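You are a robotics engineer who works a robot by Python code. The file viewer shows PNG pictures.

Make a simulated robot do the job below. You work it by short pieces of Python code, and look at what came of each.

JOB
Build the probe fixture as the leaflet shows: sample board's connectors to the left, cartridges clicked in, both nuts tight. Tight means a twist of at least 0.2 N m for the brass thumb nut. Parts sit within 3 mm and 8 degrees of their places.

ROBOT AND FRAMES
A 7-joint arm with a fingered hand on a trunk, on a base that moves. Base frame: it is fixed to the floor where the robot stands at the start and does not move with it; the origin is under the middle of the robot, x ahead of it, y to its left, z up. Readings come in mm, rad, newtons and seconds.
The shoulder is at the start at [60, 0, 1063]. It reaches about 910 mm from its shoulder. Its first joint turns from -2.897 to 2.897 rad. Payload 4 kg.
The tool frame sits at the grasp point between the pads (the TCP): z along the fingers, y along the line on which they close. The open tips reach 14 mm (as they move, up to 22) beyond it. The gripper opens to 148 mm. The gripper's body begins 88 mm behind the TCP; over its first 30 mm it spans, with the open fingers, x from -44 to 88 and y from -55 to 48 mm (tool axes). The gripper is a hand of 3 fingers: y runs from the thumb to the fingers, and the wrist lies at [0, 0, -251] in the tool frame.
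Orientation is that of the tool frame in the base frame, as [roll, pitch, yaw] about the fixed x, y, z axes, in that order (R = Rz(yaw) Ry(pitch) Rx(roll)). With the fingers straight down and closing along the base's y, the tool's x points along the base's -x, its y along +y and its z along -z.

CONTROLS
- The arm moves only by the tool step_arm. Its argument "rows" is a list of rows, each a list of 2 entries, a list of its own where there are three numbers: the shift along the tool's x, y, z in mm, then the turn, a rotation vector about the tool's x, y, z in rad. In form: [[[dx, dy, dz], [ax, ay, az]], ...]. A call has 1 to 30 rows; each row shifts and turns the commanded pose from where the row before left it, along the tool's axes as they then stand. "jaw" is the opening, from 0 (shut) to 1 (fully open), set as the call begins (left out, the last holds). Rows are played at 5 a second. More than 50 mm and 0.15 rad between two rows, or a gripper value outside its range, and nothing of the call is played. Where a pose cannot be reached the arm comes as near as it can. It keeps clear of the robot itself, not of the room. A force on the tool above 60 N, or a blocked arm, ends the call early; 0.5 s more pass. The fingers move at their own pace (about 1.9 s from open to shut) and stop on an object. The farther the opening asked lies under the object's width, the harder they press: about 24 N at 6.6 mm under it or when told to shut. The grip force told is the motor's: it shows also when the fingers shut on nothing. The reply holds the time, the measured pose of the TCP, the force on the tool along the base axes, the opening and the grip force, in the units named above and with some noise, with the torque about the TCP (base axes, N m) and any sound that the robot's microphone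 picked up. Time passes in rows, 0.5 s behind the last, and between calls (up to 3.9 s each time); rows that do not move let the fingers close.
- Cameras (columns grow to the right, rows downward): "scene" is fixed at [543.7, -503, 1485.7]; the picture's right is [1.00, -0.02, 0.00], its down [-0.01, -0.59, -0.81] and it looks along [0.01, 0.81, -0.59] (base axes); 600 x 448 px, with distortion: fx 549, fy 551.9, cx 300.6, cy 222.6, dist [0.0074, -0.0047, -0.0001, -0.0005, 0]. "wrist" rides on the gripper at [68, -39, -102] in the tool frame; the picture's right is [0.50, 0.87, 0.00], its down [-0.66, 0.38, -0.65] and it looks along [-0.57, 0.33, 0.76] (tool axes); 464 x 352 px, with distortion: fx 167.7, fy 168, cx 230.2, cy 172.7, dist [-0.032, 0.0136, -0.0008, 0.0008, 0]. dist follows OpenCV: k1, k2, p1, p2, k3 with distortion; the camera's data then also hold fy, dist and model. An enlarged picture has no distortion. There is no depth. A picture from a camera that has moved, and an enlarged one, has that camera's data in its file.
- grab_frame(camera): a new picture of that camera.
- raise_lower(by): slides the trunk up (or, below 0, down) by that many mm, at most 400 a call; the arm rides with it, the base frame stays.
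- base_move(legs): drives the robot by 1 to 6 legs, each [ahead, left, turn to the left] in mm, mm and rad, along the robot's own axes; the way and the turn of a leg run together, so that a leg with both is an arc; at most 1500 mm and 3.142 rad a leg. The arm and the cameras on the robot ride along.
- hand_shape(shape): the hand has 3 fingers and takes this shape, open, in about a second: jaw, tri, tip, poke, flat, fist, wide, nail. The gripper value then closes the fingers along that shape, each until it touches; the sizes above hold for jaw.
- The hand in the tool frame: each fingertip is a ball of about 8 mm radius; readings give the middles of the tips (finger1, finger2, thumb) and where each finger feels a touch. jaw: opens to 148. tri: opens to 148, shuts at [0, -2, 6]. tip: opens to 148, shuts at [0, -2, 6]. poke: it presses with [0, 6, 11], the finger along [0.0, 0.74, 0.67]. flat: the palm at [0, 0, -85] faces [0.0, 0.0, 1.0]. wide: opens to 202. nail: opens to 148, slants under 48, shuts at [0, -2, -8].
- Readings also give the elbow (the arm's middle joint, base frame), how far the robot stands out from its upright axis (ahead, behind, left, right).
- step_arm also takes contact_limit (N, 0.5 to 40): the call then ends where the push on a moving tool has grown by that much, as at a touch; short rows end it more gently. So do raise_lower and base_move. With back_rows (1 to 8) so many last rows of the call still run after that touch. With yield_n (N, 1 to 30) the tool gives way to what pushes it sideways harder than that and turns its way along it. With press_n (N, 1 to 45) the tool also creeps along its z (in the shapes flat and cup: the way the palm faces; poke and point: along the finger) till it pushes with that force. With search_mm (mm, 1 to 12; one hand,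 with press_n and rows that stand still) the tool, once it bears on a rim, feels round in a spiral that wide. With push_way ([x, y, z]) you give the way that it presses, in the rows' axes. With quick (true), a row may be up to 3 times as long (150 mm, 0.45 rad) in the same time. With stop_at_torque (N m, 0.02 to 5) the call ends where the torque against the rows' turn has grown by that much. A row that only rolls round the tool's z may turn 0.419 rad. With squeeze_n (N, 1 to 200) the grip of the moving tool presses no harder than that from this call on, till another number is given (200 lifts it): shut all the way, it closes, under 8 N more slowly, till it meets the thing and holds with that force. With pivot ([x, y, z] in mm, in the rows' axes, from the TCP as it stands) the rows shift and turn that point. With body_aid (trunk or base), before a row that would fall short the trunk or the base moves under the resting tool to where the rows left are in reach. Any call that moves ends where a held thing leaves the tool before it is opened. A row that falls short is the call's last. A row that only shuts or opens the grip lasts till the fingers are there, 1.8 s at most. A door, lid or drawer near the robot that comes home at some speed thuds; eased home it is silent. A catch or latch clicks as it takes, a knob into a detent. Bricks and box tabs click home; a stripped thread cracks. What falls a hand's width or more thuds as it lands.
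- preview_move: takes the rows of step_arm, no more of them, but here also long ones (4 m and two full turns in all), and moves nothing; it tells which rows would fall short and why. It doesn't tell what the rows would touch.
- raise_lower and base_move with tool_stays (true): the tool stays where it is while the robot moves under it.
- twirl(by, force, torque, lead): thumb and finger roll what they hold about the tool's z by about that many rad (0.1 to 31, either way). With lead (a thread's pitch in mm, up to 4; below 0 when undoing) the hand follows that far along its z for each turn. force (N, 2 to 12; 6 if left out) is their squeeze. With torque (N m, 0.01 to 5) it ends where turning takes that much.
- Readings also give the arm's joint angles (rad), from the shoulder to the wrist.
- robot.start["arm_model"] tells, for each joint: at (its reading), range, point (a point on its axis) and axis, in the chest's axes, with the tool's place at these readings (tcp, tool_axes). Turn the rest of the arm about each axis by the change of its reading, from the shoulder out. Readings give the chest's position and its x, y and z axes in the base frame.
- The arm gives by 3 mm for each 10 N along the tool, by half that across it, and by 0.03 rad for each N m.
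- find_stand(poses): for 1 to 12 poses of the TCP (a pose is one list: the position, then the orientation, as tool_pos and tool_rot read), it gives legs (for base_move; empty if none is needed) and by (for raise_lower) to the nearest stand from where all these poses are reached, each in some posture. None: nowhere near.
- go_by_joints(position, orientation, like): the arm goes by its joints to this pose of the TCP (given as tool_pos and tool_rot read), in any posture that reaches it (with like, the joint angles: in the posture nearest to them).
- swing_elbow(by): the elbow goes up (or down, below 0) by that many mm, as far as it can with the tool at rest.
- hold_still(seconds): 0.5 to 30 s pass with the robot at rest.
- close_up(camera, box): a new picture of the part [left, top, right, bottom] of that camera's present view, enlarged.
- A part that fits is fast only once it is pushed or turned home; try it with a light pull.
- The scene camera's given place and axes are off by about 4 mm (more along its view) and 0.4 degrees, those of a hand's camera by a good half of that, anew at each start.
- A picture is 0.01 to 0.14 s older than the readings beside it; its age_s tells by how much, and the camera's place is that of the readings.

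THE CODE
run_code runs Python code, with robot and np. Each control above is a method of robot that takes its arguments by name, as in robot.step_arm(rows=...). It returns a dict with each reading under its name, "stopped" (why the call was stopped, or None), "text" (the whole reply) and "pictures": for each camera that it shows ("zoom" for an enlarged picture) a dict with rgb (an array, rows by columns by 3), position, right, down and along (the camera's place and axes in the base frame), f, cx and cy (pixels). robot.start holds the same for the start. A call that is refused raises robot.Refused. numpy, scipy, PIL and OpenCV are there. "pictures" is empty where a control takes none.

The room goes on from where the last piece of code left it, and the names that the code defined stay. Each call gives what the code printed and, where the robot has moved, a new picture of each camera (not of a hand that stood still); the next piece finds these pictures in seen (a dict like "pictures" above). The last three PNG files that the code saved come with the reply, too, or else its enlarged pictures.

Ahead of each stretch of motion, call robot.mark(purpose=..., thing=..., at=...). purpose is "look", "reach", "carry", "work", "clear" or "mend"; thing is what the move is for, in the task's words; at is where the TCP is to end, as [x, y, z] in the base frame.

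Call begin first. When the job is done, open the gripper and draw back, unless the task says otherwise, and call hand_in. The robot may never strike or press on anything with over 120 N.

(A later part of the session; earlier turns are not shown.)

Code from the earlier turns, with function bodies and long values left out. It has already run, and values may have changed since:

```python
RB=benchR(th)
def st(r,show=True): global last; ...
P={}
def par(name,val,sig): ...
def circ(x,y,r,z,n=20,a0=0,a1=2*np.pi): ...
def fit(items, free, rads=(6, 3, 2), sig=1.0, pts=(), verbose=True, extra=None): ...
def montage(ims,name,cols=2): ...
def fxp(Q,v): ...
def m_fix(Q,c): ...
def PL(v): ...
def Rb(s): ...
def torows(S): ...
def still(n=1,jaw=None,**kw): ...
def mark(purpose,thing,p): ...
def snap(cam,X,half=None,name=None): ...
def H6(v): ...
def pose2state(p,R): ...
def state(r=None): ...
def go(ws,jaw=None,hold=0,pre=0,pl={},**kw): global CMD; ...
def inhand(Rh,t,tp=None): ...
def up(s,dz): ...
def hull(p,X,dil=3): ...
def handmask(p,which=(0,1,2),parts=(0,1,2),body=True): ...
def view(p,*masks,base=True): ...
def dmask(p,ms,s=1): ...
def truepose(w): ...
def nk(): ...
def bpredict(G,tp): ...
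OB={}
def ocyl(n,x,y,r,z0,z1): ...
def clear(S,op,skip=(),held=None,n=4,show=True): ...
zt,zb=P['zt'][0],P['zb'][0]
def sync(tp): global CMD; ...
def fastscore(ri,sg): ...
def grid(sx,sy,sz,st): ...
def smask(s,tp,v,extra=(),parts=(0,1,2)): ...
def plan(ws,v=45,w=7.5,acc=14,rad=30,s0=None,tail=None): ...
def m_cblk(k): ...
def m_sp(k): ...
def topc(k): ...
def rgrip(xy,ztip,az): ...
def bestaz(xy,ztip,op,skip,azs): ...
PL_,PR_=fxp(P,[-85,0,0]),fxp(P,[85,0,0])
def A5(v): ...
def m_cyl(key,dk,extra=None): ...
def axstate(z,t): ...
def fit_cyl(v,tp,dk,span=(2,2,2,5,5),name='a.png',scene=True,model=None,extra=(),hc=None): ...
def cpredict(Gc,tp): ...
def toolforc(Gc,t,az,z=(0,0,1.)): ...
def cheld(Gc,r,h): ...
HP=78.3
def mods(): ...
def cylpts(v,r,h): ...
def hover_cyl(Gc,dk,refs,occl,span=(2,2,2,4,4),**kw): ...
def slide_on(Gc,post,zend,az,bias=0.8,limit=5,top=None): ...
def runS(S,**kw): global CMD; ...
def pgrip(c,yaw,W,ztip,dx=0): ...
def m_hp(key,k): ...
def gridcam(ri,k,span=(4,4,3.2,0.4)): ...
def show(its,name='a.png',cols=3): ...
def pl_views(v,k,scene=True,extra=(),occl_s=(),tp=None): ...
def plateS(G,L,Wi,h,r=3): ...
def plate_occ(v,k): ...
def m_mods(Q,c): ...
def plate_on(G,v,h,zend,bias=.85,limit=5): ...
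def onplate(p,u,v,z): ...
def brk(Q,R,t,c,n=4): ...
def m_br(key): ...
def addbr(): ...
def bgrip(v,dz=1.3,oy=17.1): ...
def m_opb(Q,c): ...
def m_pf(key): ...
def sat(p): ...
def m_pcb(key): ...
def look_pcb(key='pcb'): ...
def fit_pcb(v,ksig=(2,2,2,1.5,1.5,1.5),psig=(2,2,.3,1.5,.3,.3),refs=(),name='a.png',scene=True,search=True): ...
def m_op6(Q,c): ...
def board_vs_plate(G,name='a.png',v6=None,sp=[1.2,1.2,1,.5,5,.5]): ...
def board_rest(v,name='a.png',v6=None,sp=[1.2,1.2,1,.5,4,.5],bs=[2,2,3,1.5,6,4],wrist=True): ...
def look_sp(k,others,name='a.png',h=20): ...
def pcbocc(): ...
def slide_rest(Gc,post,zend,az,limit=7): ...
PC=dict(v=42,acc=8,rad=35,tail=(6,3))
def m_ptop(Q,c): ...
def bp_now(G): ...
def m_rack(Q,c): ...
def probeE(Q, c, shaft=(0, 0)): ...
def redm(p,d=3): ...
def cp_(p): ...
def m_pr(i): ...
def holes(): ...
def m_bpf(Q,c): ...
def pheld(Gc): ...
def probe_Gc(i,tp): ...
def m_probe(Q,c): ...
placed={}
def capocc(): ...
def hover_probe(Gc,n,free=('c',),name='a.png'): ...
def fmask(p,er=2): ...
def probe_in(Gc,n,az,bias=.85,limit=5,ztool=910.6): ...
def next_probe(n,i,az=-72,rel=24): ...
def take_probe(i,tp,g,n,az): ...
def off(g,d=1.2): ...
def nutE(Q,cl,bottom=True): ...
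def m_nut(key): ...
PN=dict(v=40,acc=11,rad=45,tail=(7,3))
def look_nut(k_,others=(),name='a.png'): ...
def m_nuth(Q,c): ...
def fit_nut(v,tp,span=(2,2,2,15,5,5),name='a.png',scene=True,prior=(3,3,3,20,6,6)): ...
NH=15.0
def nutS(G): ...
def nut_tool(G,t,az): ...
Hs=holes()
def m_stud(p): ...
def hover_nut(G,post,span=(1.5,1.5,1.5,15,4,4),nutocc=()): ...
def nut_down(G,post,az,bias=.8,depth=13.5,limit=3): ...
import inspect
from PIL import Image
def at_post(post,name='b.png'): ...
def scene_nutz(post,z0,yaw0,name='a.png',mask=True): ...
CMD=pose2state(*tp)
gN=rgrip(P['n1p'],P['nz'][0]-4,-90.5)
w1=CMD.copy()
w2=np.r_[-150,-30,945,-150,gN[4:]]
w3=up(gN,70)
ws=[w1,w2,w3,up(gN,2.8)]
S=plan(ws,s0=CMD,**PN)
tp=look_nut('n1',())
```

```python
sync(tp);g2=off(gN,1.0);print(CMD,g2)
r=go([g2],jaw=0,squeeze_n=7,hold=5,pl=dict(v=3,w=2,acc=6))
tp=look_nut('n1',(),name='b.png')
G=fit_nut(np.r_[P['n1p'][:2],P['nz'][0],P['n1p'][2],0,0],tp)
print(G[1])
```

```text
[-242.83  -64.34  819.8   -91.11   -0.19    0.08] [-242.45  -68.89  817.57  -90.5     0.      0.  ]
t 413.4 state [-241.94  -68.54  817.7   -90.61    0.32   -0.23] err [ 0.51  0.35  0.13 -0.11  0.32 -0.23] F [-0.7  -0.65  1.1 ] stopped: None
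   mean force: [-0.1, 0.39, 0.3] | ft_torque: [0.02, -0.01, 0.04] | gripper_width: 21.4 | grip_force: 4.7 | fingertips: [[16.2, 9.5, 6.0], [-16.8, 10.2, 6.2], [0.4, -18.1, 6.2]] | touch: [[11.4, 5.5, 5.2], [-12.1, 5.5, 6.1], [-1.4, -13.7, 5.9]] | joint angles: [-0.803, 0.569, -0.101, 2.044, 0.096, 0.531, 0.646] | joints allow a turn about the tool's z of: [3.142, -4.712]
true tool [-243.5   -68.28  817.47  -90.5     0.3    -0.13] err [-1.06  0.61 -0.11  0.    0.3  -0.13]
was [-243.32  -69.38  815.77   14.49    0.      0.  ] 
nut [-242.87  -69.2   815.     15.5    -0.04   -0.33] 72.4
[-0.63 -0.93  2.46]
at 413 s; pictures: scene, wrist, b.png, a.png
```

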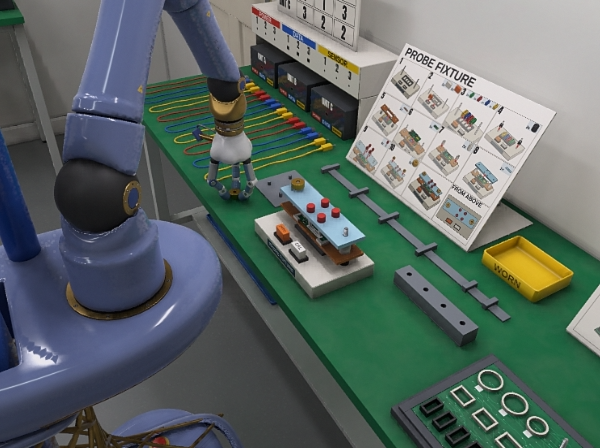

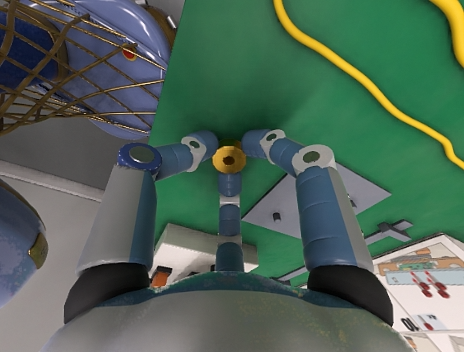

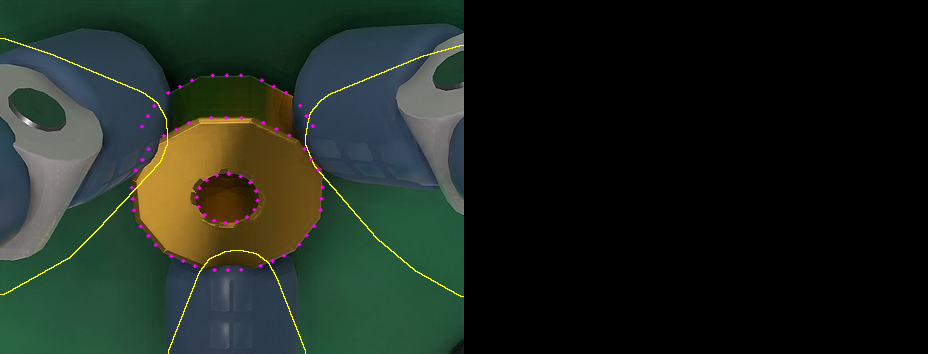

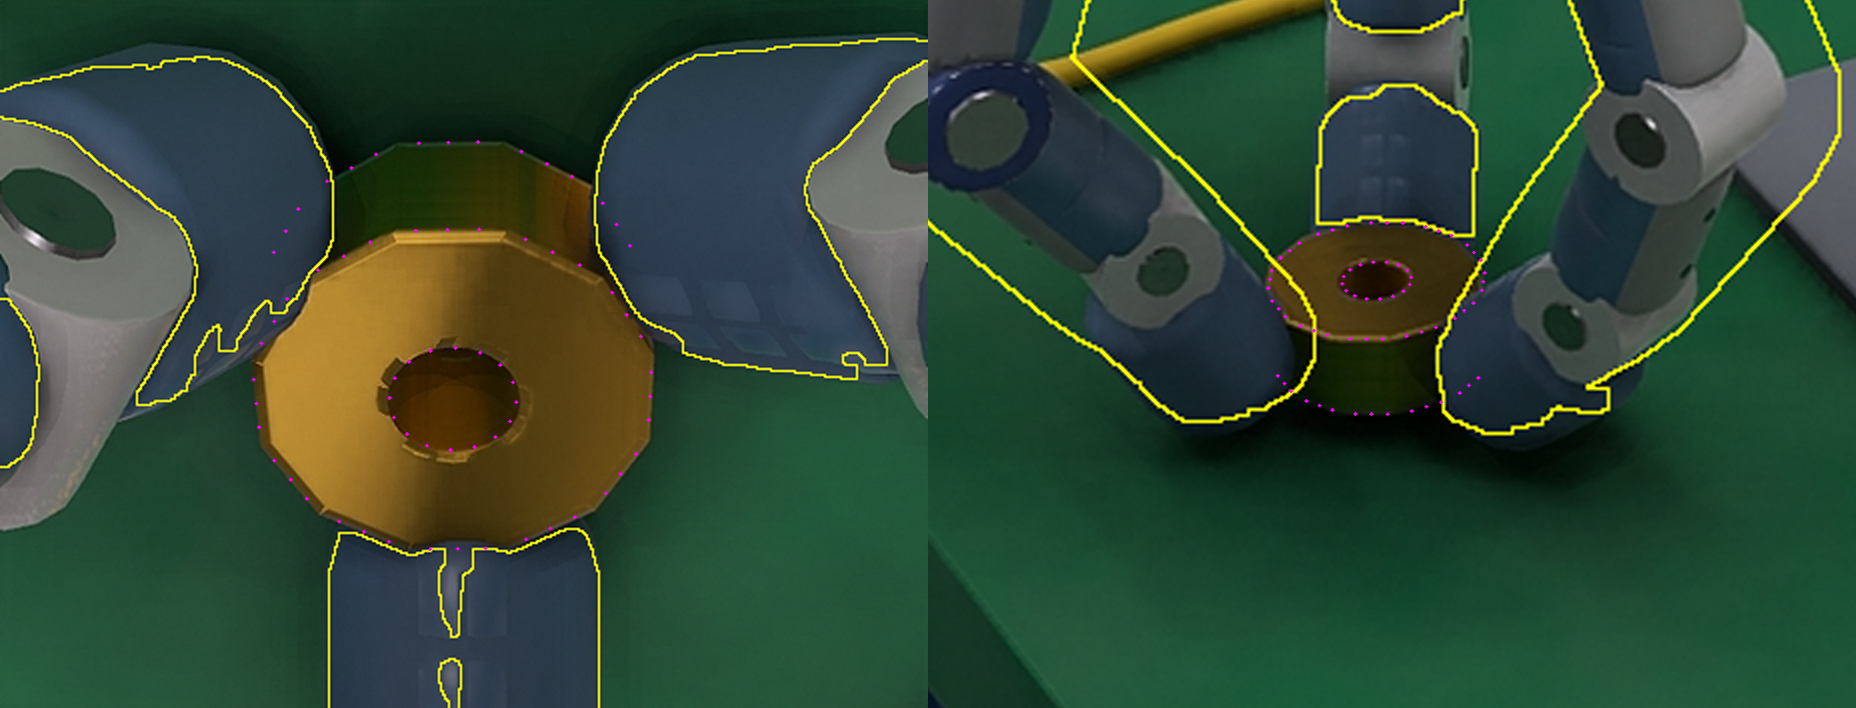

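```python
sync(tp)
if 'n1' in OB: del OB['n1']
az=-75
hv=nut_tool(G,PR_+[0,0,HP+6+NH],az);print(hv,PR_)
w1=up(CMD,120);w1[:2]+=[8,2]
w2=np.r_[-140,-35,958,-86,hv[4:]]
w3=np.r_[hv[:2]-[25,3],956,hv[3:]]
ws=[up(CMD,25),w1,w2,w3,up(hv,8),hv]
S=plan(ws,s0=CMD,**PC);print(len(S),PC);print(np.round(S,1))
_=clear(S,21,held=nutS(G))
pv=robot.preview_move(rows=torows(S)) if False else None
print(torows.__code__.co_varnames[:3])
```

```text
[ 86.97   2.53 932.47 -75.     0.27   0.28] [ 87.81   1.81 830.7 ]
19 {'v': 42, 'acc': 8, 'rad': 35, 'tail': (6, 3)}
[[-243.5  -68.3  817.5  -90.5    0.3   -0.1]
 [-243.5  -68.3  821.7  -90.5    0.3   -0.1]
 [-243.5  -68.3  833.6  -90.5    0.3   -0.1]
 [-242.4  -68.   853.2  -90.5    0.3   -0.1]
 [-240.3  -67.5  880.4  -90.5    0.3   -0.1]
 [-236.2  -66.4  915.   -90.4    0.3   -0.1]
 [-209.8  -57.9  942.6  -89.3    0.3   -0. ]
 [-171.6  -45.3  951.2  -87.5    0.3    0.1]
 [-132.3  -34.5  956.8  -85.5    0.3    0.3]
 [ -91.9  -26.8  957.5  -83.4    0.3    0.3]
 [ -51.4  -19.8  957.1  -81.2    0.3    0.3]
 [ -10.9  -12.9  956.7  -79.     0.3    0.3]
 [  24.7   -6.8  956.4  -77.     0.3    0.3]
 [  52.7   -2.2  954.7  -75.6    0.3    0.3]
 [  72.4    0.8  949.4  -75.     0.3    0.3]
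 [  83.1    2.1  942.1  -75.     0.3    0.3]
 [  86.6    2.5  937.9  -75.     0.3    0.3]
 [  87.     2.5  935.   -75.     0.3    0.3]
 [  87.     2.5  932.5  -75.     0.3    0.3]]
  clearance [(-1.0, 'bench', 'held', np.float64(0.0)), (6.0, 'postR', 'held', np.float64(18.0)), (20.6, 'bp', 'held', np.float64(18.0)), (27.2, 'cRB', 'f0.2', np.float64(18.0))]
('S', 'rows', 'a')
at 413 s; pictures: none, as the robot has not moved
```

```python
mark('carry','second brass thumb nut',np.r_[PR_[:2],917.8])
r=go(ws,jaw=0,pl=PC,squeeze_n=8)
G,tp=hover_nut(G,PR_,span=(3,3,2,15,4,4),nutocc=[cylpts(np.r_[PL_[:2],894.4,0,0],14,15.5)])
```

```text
t 417.3 state [ 87.96   3.03 931.4  -74.8    0.25   0.31] err [ 0.99  0.5  -1.07  0.2  -0.03  0.03] F [-0.72 -0.06 -0.4 ] stopped: None
   ft_torque: [-0.02, 0.02, -0.01] | gripper_width: 22.3 | grip_force: 6.1 | fingertips: [[16.2, 9.5, 6.0], [-17.5, 8.4, 5.0], [0.0, -17.6, 5.2]] | touch: [[10.2, 5.8, 6.9], [-11.7, 5.4, 4.6], [-0.4, -13.5, 5.5]] | joint angles: [-0.175, 0.283, -0.393, 2.07, 0.159, 0.813, -0.576] | joints allow a turn about the tool's z of: [4.363, -2.618]
true tool [ 85.77   1.36 932.44 -74.76   0.18   0.42] err [-1.2  -1.17 -0.03  0.24 -0.09  0.14]
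was [ 86.61   0.63 929.97  31.23  -0.09   0.14] 
nut [ 86.88   1.04 929.66  31.26   1.29  -0.83] 74.9
foot vs post top [-0.72 -0.43  5.66] G [-1.   -0.61  2.78]
at 417 s; pictures: scene, wrist, b.png, a.png
```

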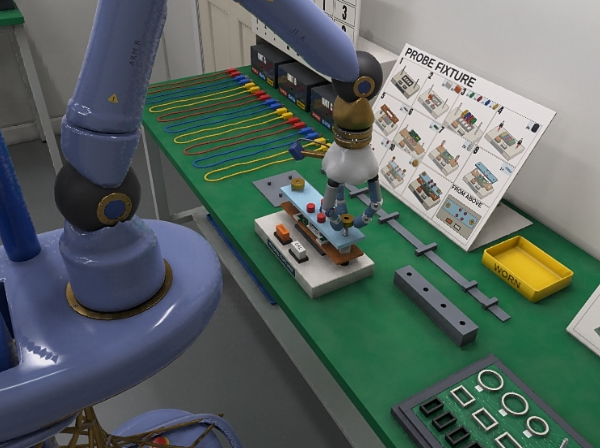

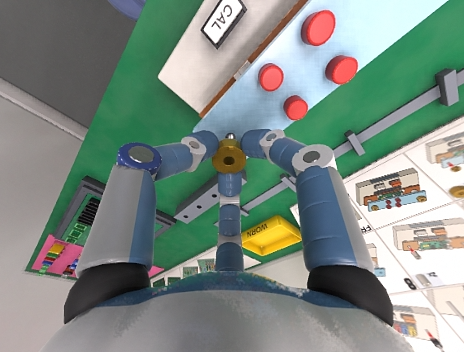

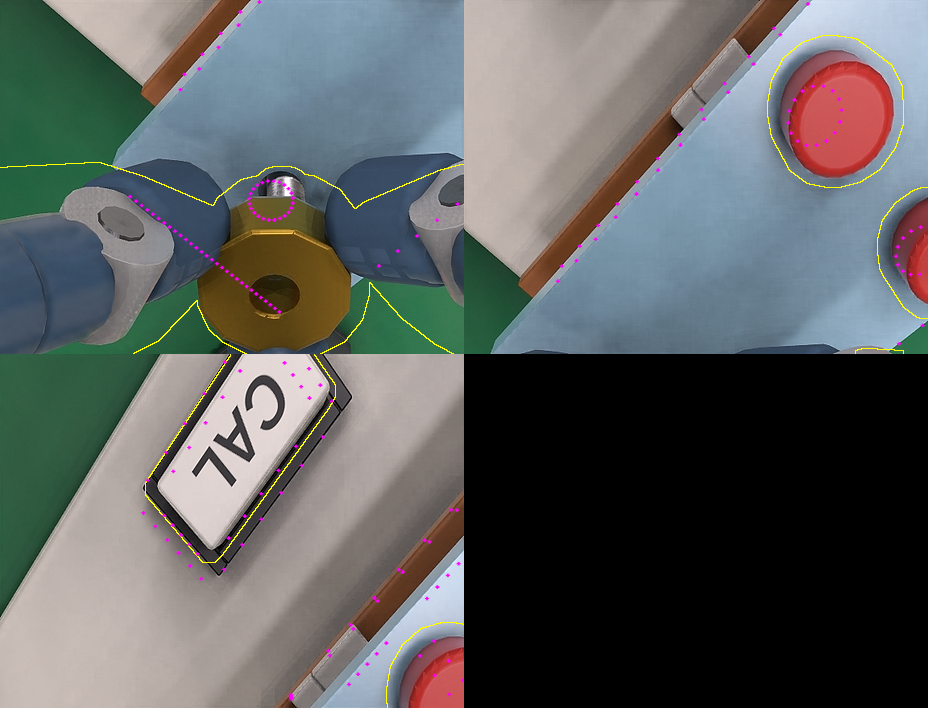

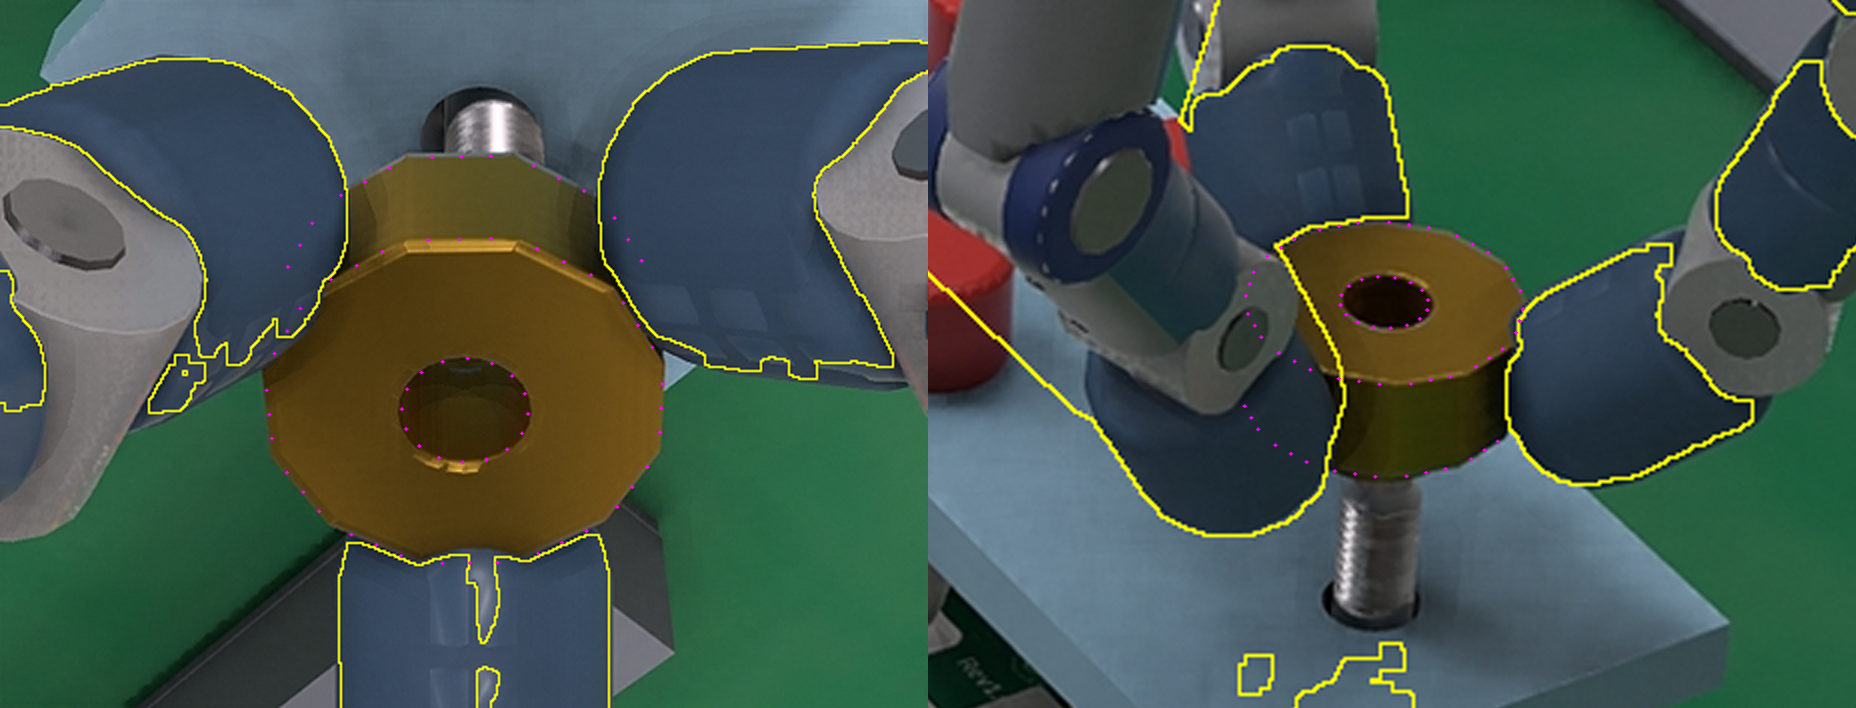

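```python
im=snap('scene',np.r_[20,-20,865],half=120)
Image.fromarray(dmask(im,[m_fix,m_bpf],2)).save('a.png')
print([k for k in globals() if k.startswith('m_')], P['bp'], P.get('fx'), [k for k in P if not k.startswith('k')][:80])
im2=snap('scene',np.r_[PR_[:2],900],half=45)
Image.fromarray(dmask(im2,[m_fix,m_bpf,m_nuth],2)).save('b.png')
```

```text
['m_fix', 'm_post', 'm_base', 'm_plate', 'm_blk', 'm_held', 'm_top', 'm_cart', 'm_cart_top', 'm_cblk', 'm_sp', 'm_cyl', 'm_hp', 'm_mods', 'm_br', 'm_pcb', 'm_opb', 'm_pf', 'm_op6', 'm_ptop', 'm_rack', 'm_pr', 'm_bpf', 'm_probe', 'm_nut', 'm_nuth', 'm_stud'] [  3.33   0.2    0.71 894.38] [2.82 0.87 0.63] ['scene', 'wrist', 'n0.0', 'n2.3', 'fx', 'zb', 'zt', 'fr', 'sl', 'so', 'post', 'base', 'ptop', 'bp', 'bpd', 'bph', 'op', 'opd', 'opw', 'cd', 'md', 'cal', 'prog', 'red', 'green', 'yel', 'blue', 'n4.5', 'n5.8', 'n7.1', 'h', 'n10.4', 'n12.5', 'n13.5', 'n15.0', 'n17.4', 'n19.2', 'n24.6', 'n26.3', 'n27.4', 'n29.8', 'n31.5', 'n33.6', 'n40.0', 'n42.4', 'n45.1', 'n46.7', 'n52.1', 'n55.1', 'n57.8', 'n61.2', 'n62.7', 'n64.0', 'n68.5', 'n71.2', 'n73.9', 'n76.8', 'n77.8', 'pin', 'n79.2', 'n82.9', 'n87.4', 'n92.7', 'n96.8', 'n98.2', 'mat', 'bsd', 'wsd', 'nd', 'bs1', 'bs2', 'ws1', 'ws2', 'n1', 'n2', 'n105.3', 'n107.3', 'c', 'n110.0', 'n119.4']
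at 417 s; pictures: a.png, b.png
```

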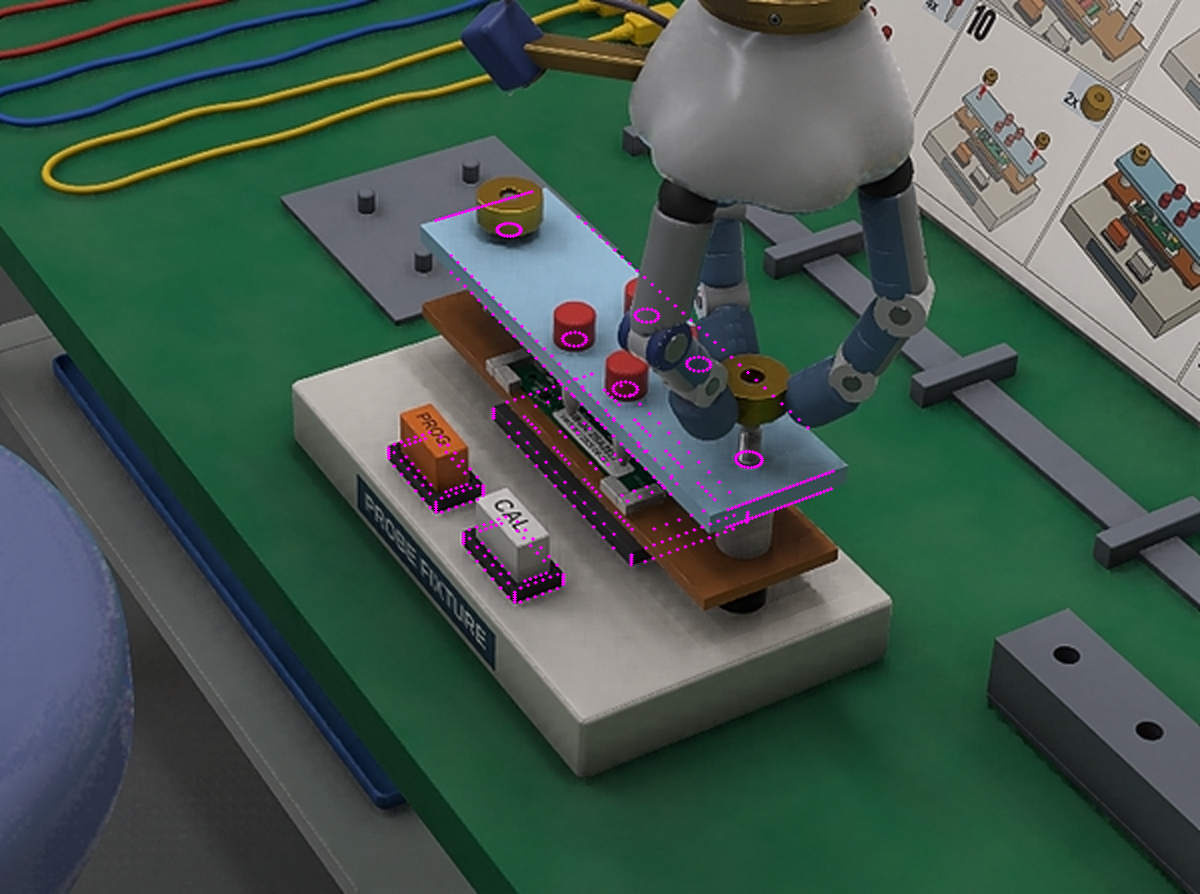

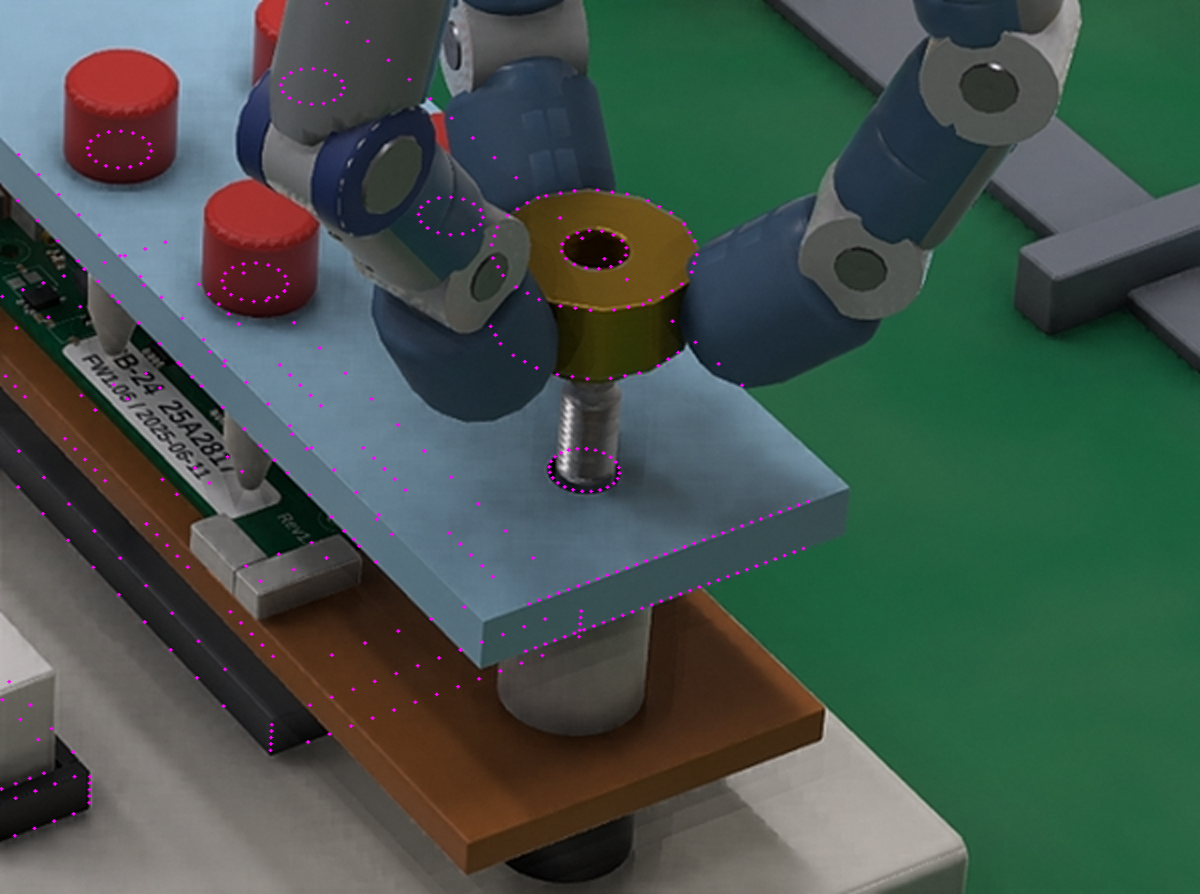

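```python
def m_caps(P_):
    pass
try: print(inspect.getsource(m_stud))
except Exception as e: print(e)
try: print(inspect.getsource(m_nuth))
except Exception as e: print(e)
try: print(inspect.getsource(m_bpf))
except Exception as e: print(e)
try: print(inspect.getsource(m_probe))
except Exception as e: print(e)
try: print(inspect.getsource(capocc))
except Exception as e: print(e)
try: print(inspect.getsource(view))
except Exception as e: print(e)
print(Hs)
```

```text
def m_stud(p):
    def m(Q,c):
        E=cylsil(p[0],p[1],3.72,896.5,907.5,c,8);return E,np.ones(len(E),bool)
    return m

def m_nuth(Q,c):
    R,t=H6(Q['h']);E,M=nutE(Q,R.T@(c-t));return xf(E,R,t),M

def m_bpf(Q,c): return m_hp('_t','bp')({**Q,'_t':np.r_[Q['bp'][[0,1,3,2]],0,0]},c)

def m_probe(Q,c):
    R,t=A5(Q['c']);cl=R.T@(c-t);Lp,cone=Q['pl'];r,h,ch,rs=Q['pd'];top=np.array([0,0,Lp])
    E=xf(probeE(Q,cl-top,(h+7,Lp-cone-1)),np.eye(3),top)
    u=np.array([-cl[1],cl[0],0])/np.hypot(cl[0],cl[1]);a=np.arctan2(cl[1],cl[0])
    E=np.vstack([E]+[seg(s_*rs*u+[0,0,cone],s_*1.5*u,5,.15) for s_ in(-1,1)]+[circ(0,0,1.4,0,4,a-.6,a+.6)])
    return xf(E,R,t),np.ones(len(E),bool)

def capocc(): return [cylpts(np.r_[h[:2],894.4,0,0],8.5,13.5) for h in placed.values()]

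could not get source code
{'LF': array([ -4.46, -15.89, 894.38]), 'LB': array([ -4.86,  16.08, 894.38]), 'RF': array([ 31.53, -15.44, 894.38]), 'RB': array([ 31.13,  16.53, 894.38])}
at 417 s; pictures: none, as the robot has not moved
```

```python
def m_captop(p):
    def m(Q,c):
        a=np.arctan2(c[1]-p[1],c[0]-p[0])
        E=np.vstack([circ(p[0],p[1],7.7,906.6,10,a+np.pi-1.2,a+np.pi+1.2),circ(p[0],p[1],8,894.6,8,a-1.,a+1.)]);return E,np.ones(len(E),bool)
    return m
print(placed,P['pd'])
def loc_right(v,rng=5,name='b.png'):
    Rb_,tb=PL(P['bp'])
    occ=[cylpts(np.r_[v[:2],v[2]-11,0,0],14,11)]
    k=nk();par(k,np.zeros(6),[2.5,2.5,2.5,1.5,1.5,1.5]);ri=[]
    for X,mm,half,oc in [(tb+Rb_@[88,-8,0],m_bpf,52,occ+capocc()+[cylpts(np.r_[PR_[:2],894.4,0,0],4.0,15)]),(fxp(P,[30,-64,10]),m_fix,45,mods()[:2]+[OBH for OBH in []])]:
        q=snap('wrist',X,half=half);ri.append((view(q,handmask(q),*[hull(q,e,4) for e in oc]),mm))
    q=snap('wrist',np.r_[15,0,900],half=48)
    for h in placed.values(): ri.append((view(q,handmask(q)),m_captop(h)))
    D=grid(rng,rng,rng,0.4);sc=fastscore(ri,2.5)(D)-0.03*(D*D).sum(1);d=D[sc.argmax()];print(d)
    P[k][:3]=RB@d
    fit(ri,[k],rads=(4,2.5),verbose=False)
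    montage([dmask(ri[0][0],[m_bpf,m_stud(PR_)]),dmask(ri[1][0],[m_fix]),dmask(ri[2][0],[m_captop(h) for h in placed.values()])],name)
    tp=truepose(ri[0][0]);print('true tool',pose2state(*tp),'reading',state(last),P[k]);return tp
tp=loc_right(P['h'])
G=fit_nut(bpredict(G,tp),tp,(2,2,2,10,4,4));R,t=H6(P['h']);print('foot vs post top',t-NH*R[:,2]-PR_-[0,0,HP],'G',G[1])
```

```text
{'RB': array([ 31.13,  16.53, 894.38]), 'LB': array([ -4.86,  16.08, 894.38]), 'RF': array([ 31.53, -15.44, 894.38]), 'LF': array([ -4.46, -15.89, 894.38])} [ 7.83 12.58  0.66  4.  ]
[-0.2 -0.6  3. ]
true tool [ 88.48   1.1  935.13 -74.88   0.22   0.38] reading [ 87.96   3.03 931.4  -74.8    0.25   0.31] [-0.27 -0.38  2.18 -0.2  -0.43 -0.79]
was [ 89.59   0.78 932.34  31.14   1.33  -0.86] 
nut [ 89.71   0.78 932.15  29.29   0.57  -1.36] 61.1
foot vs post top [ 2.25 -0.87  8.16] G [-1.12 -0.64  2.97]
at 417 s; pictures: b.png, a.png
```

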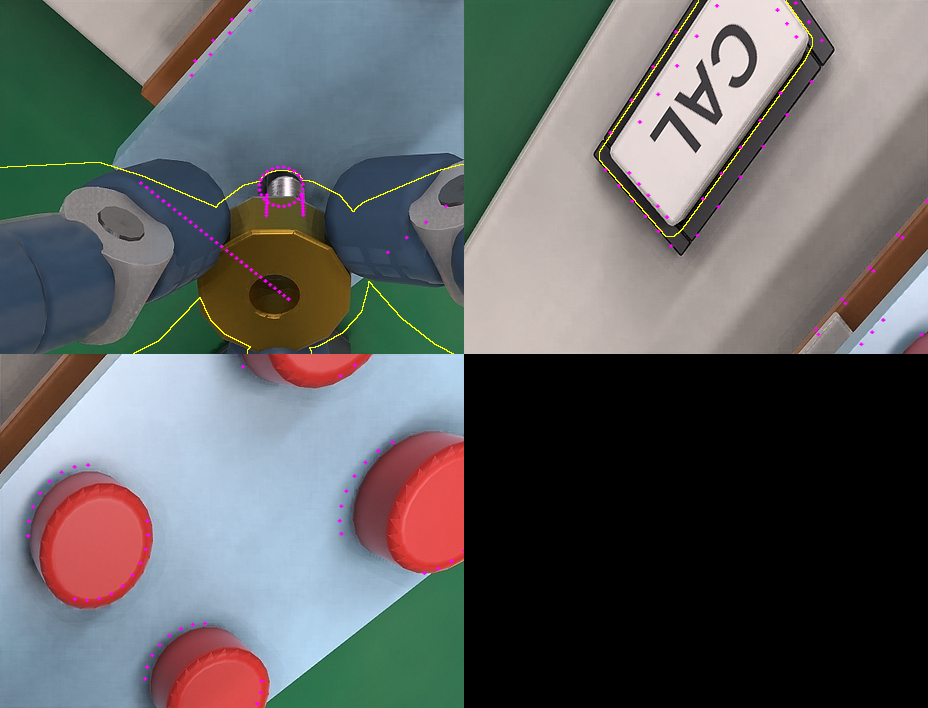

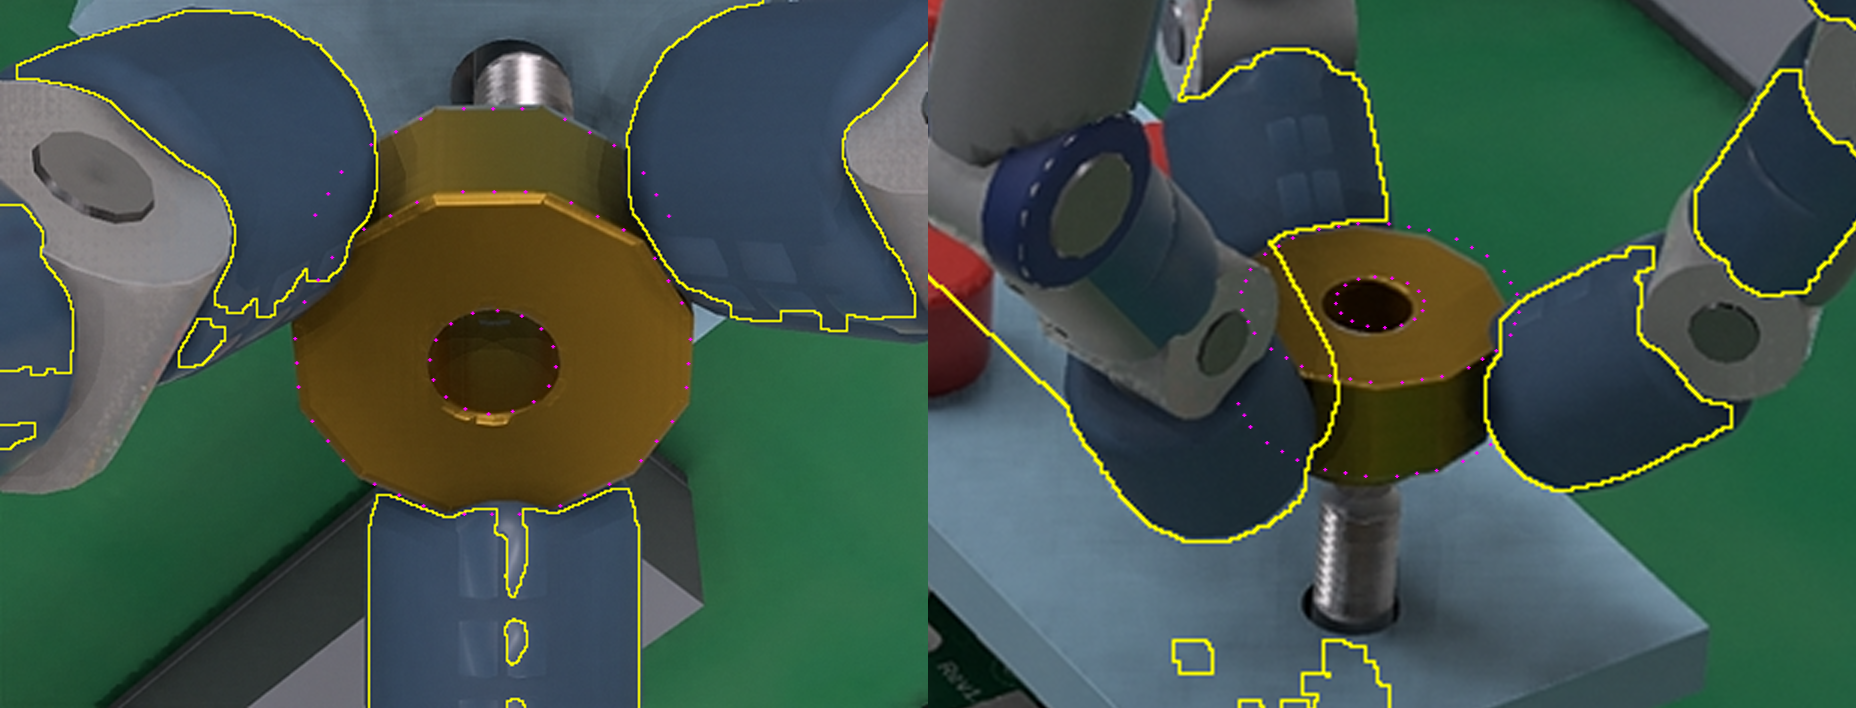

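```python
def joint_right(v,d0,name='a.png'):
    Rb_,tb=PL(P['bp'])
    k=nk();par(k,np.r_[d0,0,0,0],[2.5,2.5,2.5,1.5,1.5,1.5]);par('h',v,(3,3,3,20,3,3))
    nutc=cylpts(np.r_[v[:2],v[2]-11,0,0],13.6,11)
    q=snap('wrist',np.r_[PR_[:2],(v[2]+900)/2],half=40)
    its=[(fmask(view(q),0),m_nuth)]
    qs=view(q,hull(q,nutc,2));its.append((qs,m_stud(PR_)))
    q2=snap('wrist',tb+Rb_@[75,-20,0],half=45)
    its.append((view(q2,handmask(q2),hull(q2,nutc,4),*[hull(q2,e,4) for e in capocc()]),m_bpf))
    q3=snap('wrist',fxp(P,[30,-64,10]),half=45);its.append((view(q3,handmask(q3),*[hull(q3,e,3) for e in mods()[:2]]),m_fix))
    s=snap('scene',v[:3]-[0,0,10],half=50);its.append((smask(fmask(view(s),0),tp,v),m_nuth))
    fit(its,[k,'h'],rads=(5,3.5,2.5,2),verbose=False)
    tp_=truepose(its[0][0]);R,t=H6(P['h'])
    print('true tool',pose2state(*tp_),'reading',state(last),P[k],'\nnut',P['h'],'foot',t-NH*R[:,2]-PR_-[0,0,HP])
    montage([dmask(its[0][0],[m_nuth,m_stud(PR_),m_bpf],2),dmask(its[4][0],[m_nuth,m_stud(PR_)],3)[318:1026,440:1368]],name)
    montage([dmask(its[2][0],[m_bpf],2),dmask(its[3][0],[m_fix],2)],'b.png')
    return inhand(*H6(P['h']),tp_),tp_
kk=nk();d0=P[kk][:3].copy();print(d0)
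v=np.r_[89.5,0.4,931.7,30,0.5,-0.5]
G,tp=joint_right(v,d0+RB@np.array([-.3,-.5,-.4]));print(G[1])
```

```text
[-0.27 -0.38  2.18]
true tool [ 88.54   1.38 932.5  -74.76   0.18   0.33] reading [ 87.96   3.03 931.4  -74.8    0.25   0.31] [-0.01 -0.33 -0.45 -1.31 -0.19  1.25] 
nut [ 88.84   0.15 931.32  30.9   -0.09   0.04] foot [ 1.01 -1.68  7.32]
[ 0.03 -1.27  1.17]
at 417 s; pictures: a.png, b.png
```

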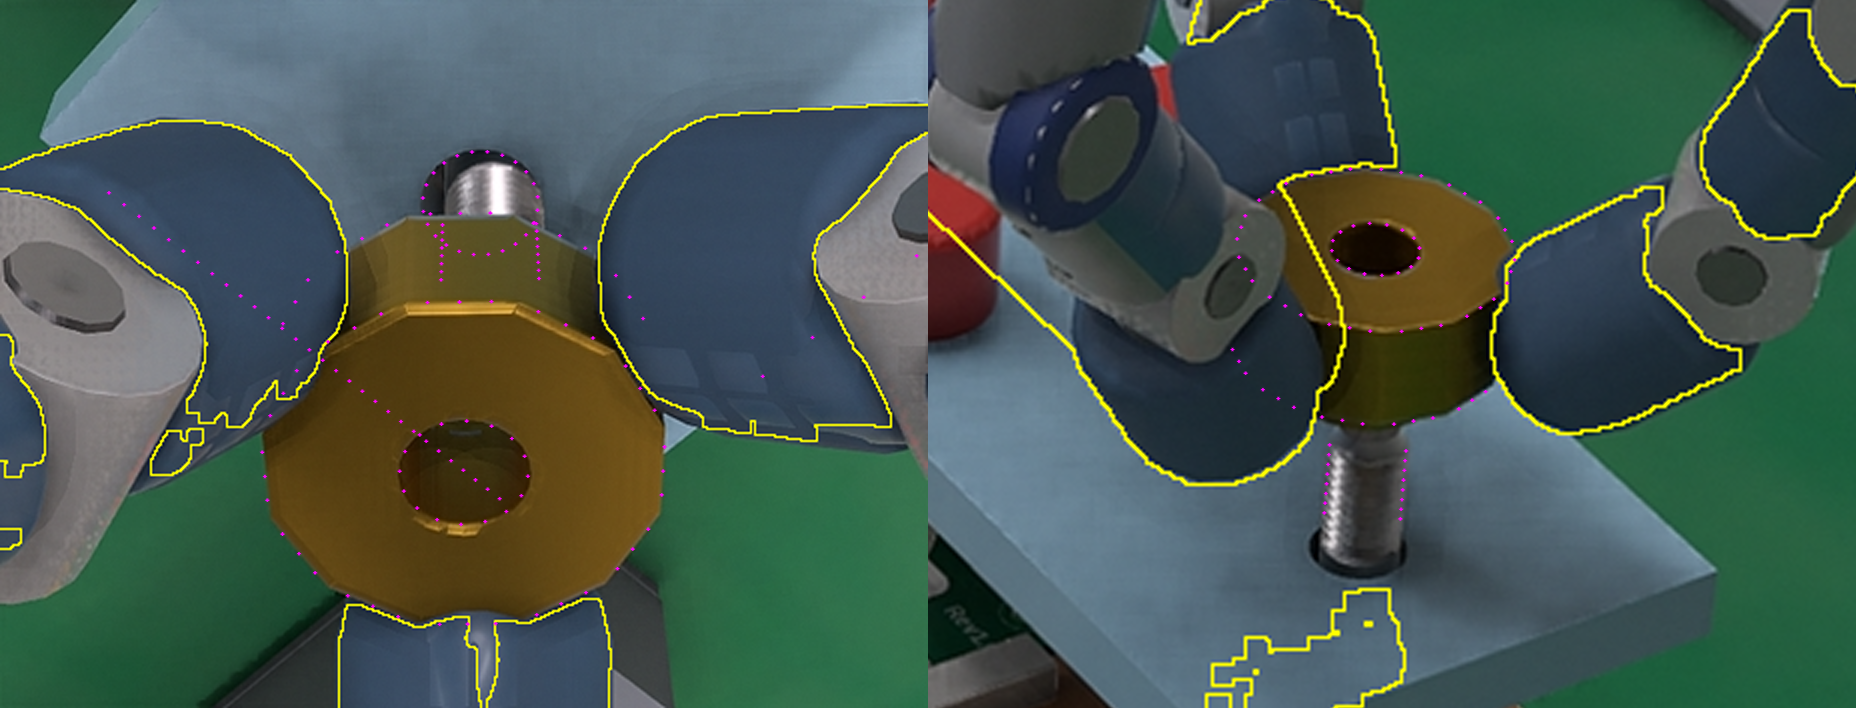

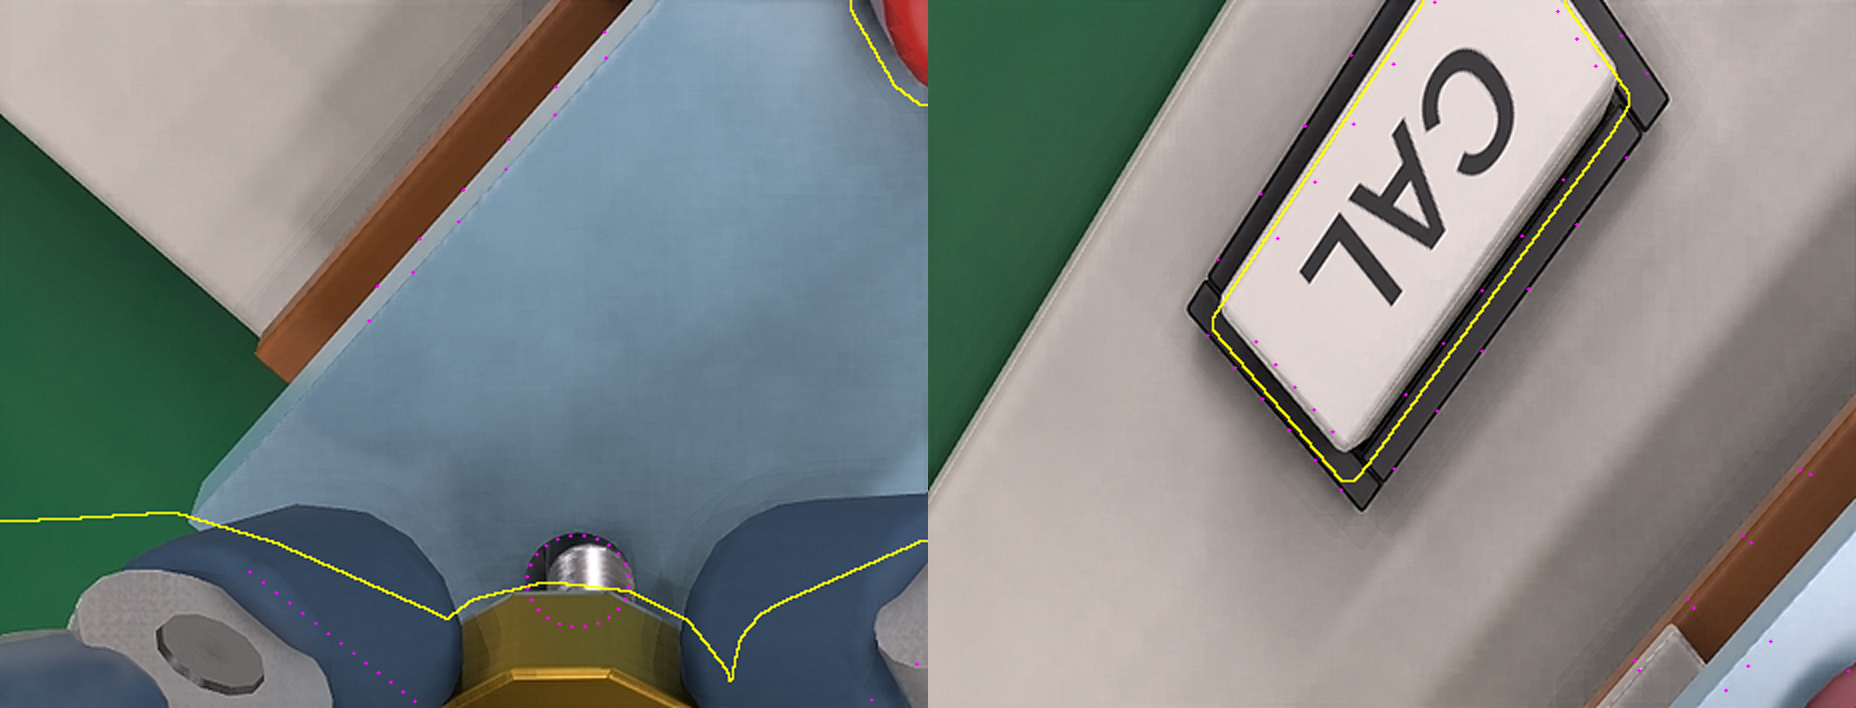

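```python
P['h'][:2]=PR_[:2]+[1.25,-1.6];G=inhand(*H6(P['h']),tp);sync(tp)
mark('carry','second brass thumb nut',np.r_[PR_[:2],917.5])
off0=CMD[:3]-state(last)[:3];z_read0=state(last)[2];zn0=P['h'][2]
r=nut_down(G,PR_,az,bias=.9,depth=12,limit=3)
if r['stopped']: CMD[:3]+=off0
print(CMD,'nut top by reading',zn0+state(r)[2]-z_read0);print(r['text'])
```

```text
step [-1.12  1.44 -5.82 -0.24  0.09 -0.04]
CMD reset
t 418.9 state [ 85.58   1.6  925.4  -74.86   0.35   0.39] err [0. 0. 0. 0. 0. 0.] F [-0.53  0.29  0.7 ] stopped: stopped in row 5: the force on the tool changed by as much as was asked; the commanded pose now lies on the row's line, as far along as the tool got
   ft_torque: [0.01, 0.0, -0.01] | gripper_width: 22.1 | grip_force: 6.8 | fingertips: [[15.9, 8.6, 6.6], [-17.5, 8.4, 5.0], [0.1, -18.2, 5.9]] | touch: [[10.3, 5.5, 6.6], [-12.5, 5.9, 5.6], [-0.9, -12.4, 6.1]] | joint angles: [-0.171, 0.297, -0.387, 2.077, 0.168, 0.792, -0.581] | joints allow a turn about the tool's z of: [4.363, -2.618] | stopped in row 5: the force on the tool changed by as much as was asked; the commanded pose now lies on the row's line, as far along as the tool got
[ 86.16  -0.05 926.5  -74.86   0.35   0.39] nut top by reading 925.3219475637012
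time: 418.9
tool_pos: [637.2, 266.2, 925.4]
tool_rot: [3.134, -0.005, 2.336]
wrist_force: [0.0, 0.6, 0.7]
ft_torque: [0.01, 0.0, -0.01]
gripper_width: 22.1
grip_force: 6.8
shape: tip
fingertips: [[15.9, 8.6, 6.6], [-17.5, 8.4, 5.0], [0.1, -18.2, 5.9]]
touch: [[10.3, 5.5, 6.6], [-12.5, 5.9, 5.6], [-0.9, -12.4, 6.1]]
joint angles: [-0.171, 0.297, -0.387, 2.077, 0.168, 0.792, -0.581]
elbow: [388.4, 211.5, 1376.7]
joints allow a turn about the tool's z of: [4.363, -2.618]
trunk travel left (down, up): [-499.0, 91.0]
robot x, y, heading: [226.2, 110.6, 0.502]
stands out: [490.0, 341.0, 343.0, 321.0]
chest position: [223.0, 109.6, 1066.0]
chest axes: [[0.8762, 0.482, 0.0], [-0.482, 0.8762, 0.0], [0.0, 0.0, 1.0]]
stopped in row 5: the force on the tool changed by as much as was asked; the commanded pose now lies on the row's line, as far along as the tool got
at 419 s; pictures: scene, wrist
```

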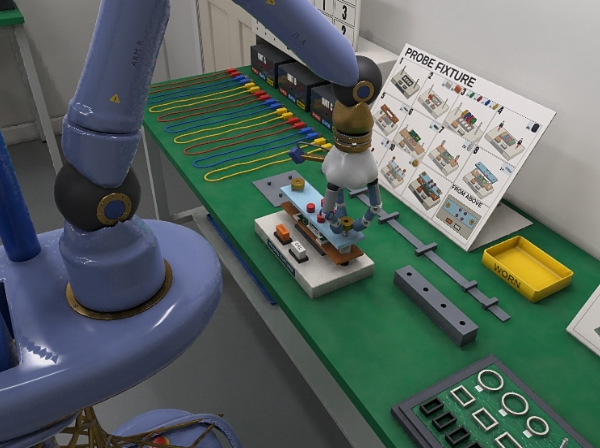

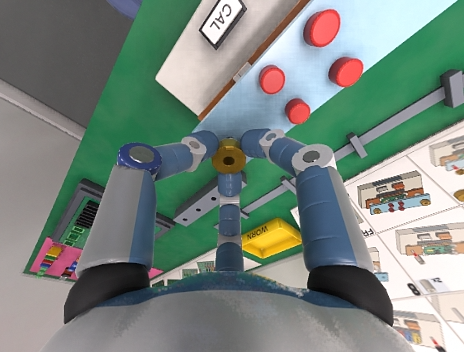

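```python
vv=P['h'].copy();vv[:3]=[86.6,-1.0,925]
kk=nk()
tp0=tp
tp=(np.array(CMD[:3]),Rb(CMD))
G,tp=joint_right(vv,np.array([-0.01,-0.33,-0.45]));print(G[1])
```

```text
true tool [ 86.67   2.13 924.87 -74.93   0.35   0.41] reading [ 85.58   1.6  925.4  -74.86   0.35   0.39] [-0.59 -0.18  0.02 -0.38  0.04  0.18] 
nut [ 87.14   0.93 923.57  30.63   1.15   0.01] foot [-0.68 -0.58 -0.43]
[-0.15 -1.29  1.3 ]
at 419 s; pictures: a.png, b.png
```

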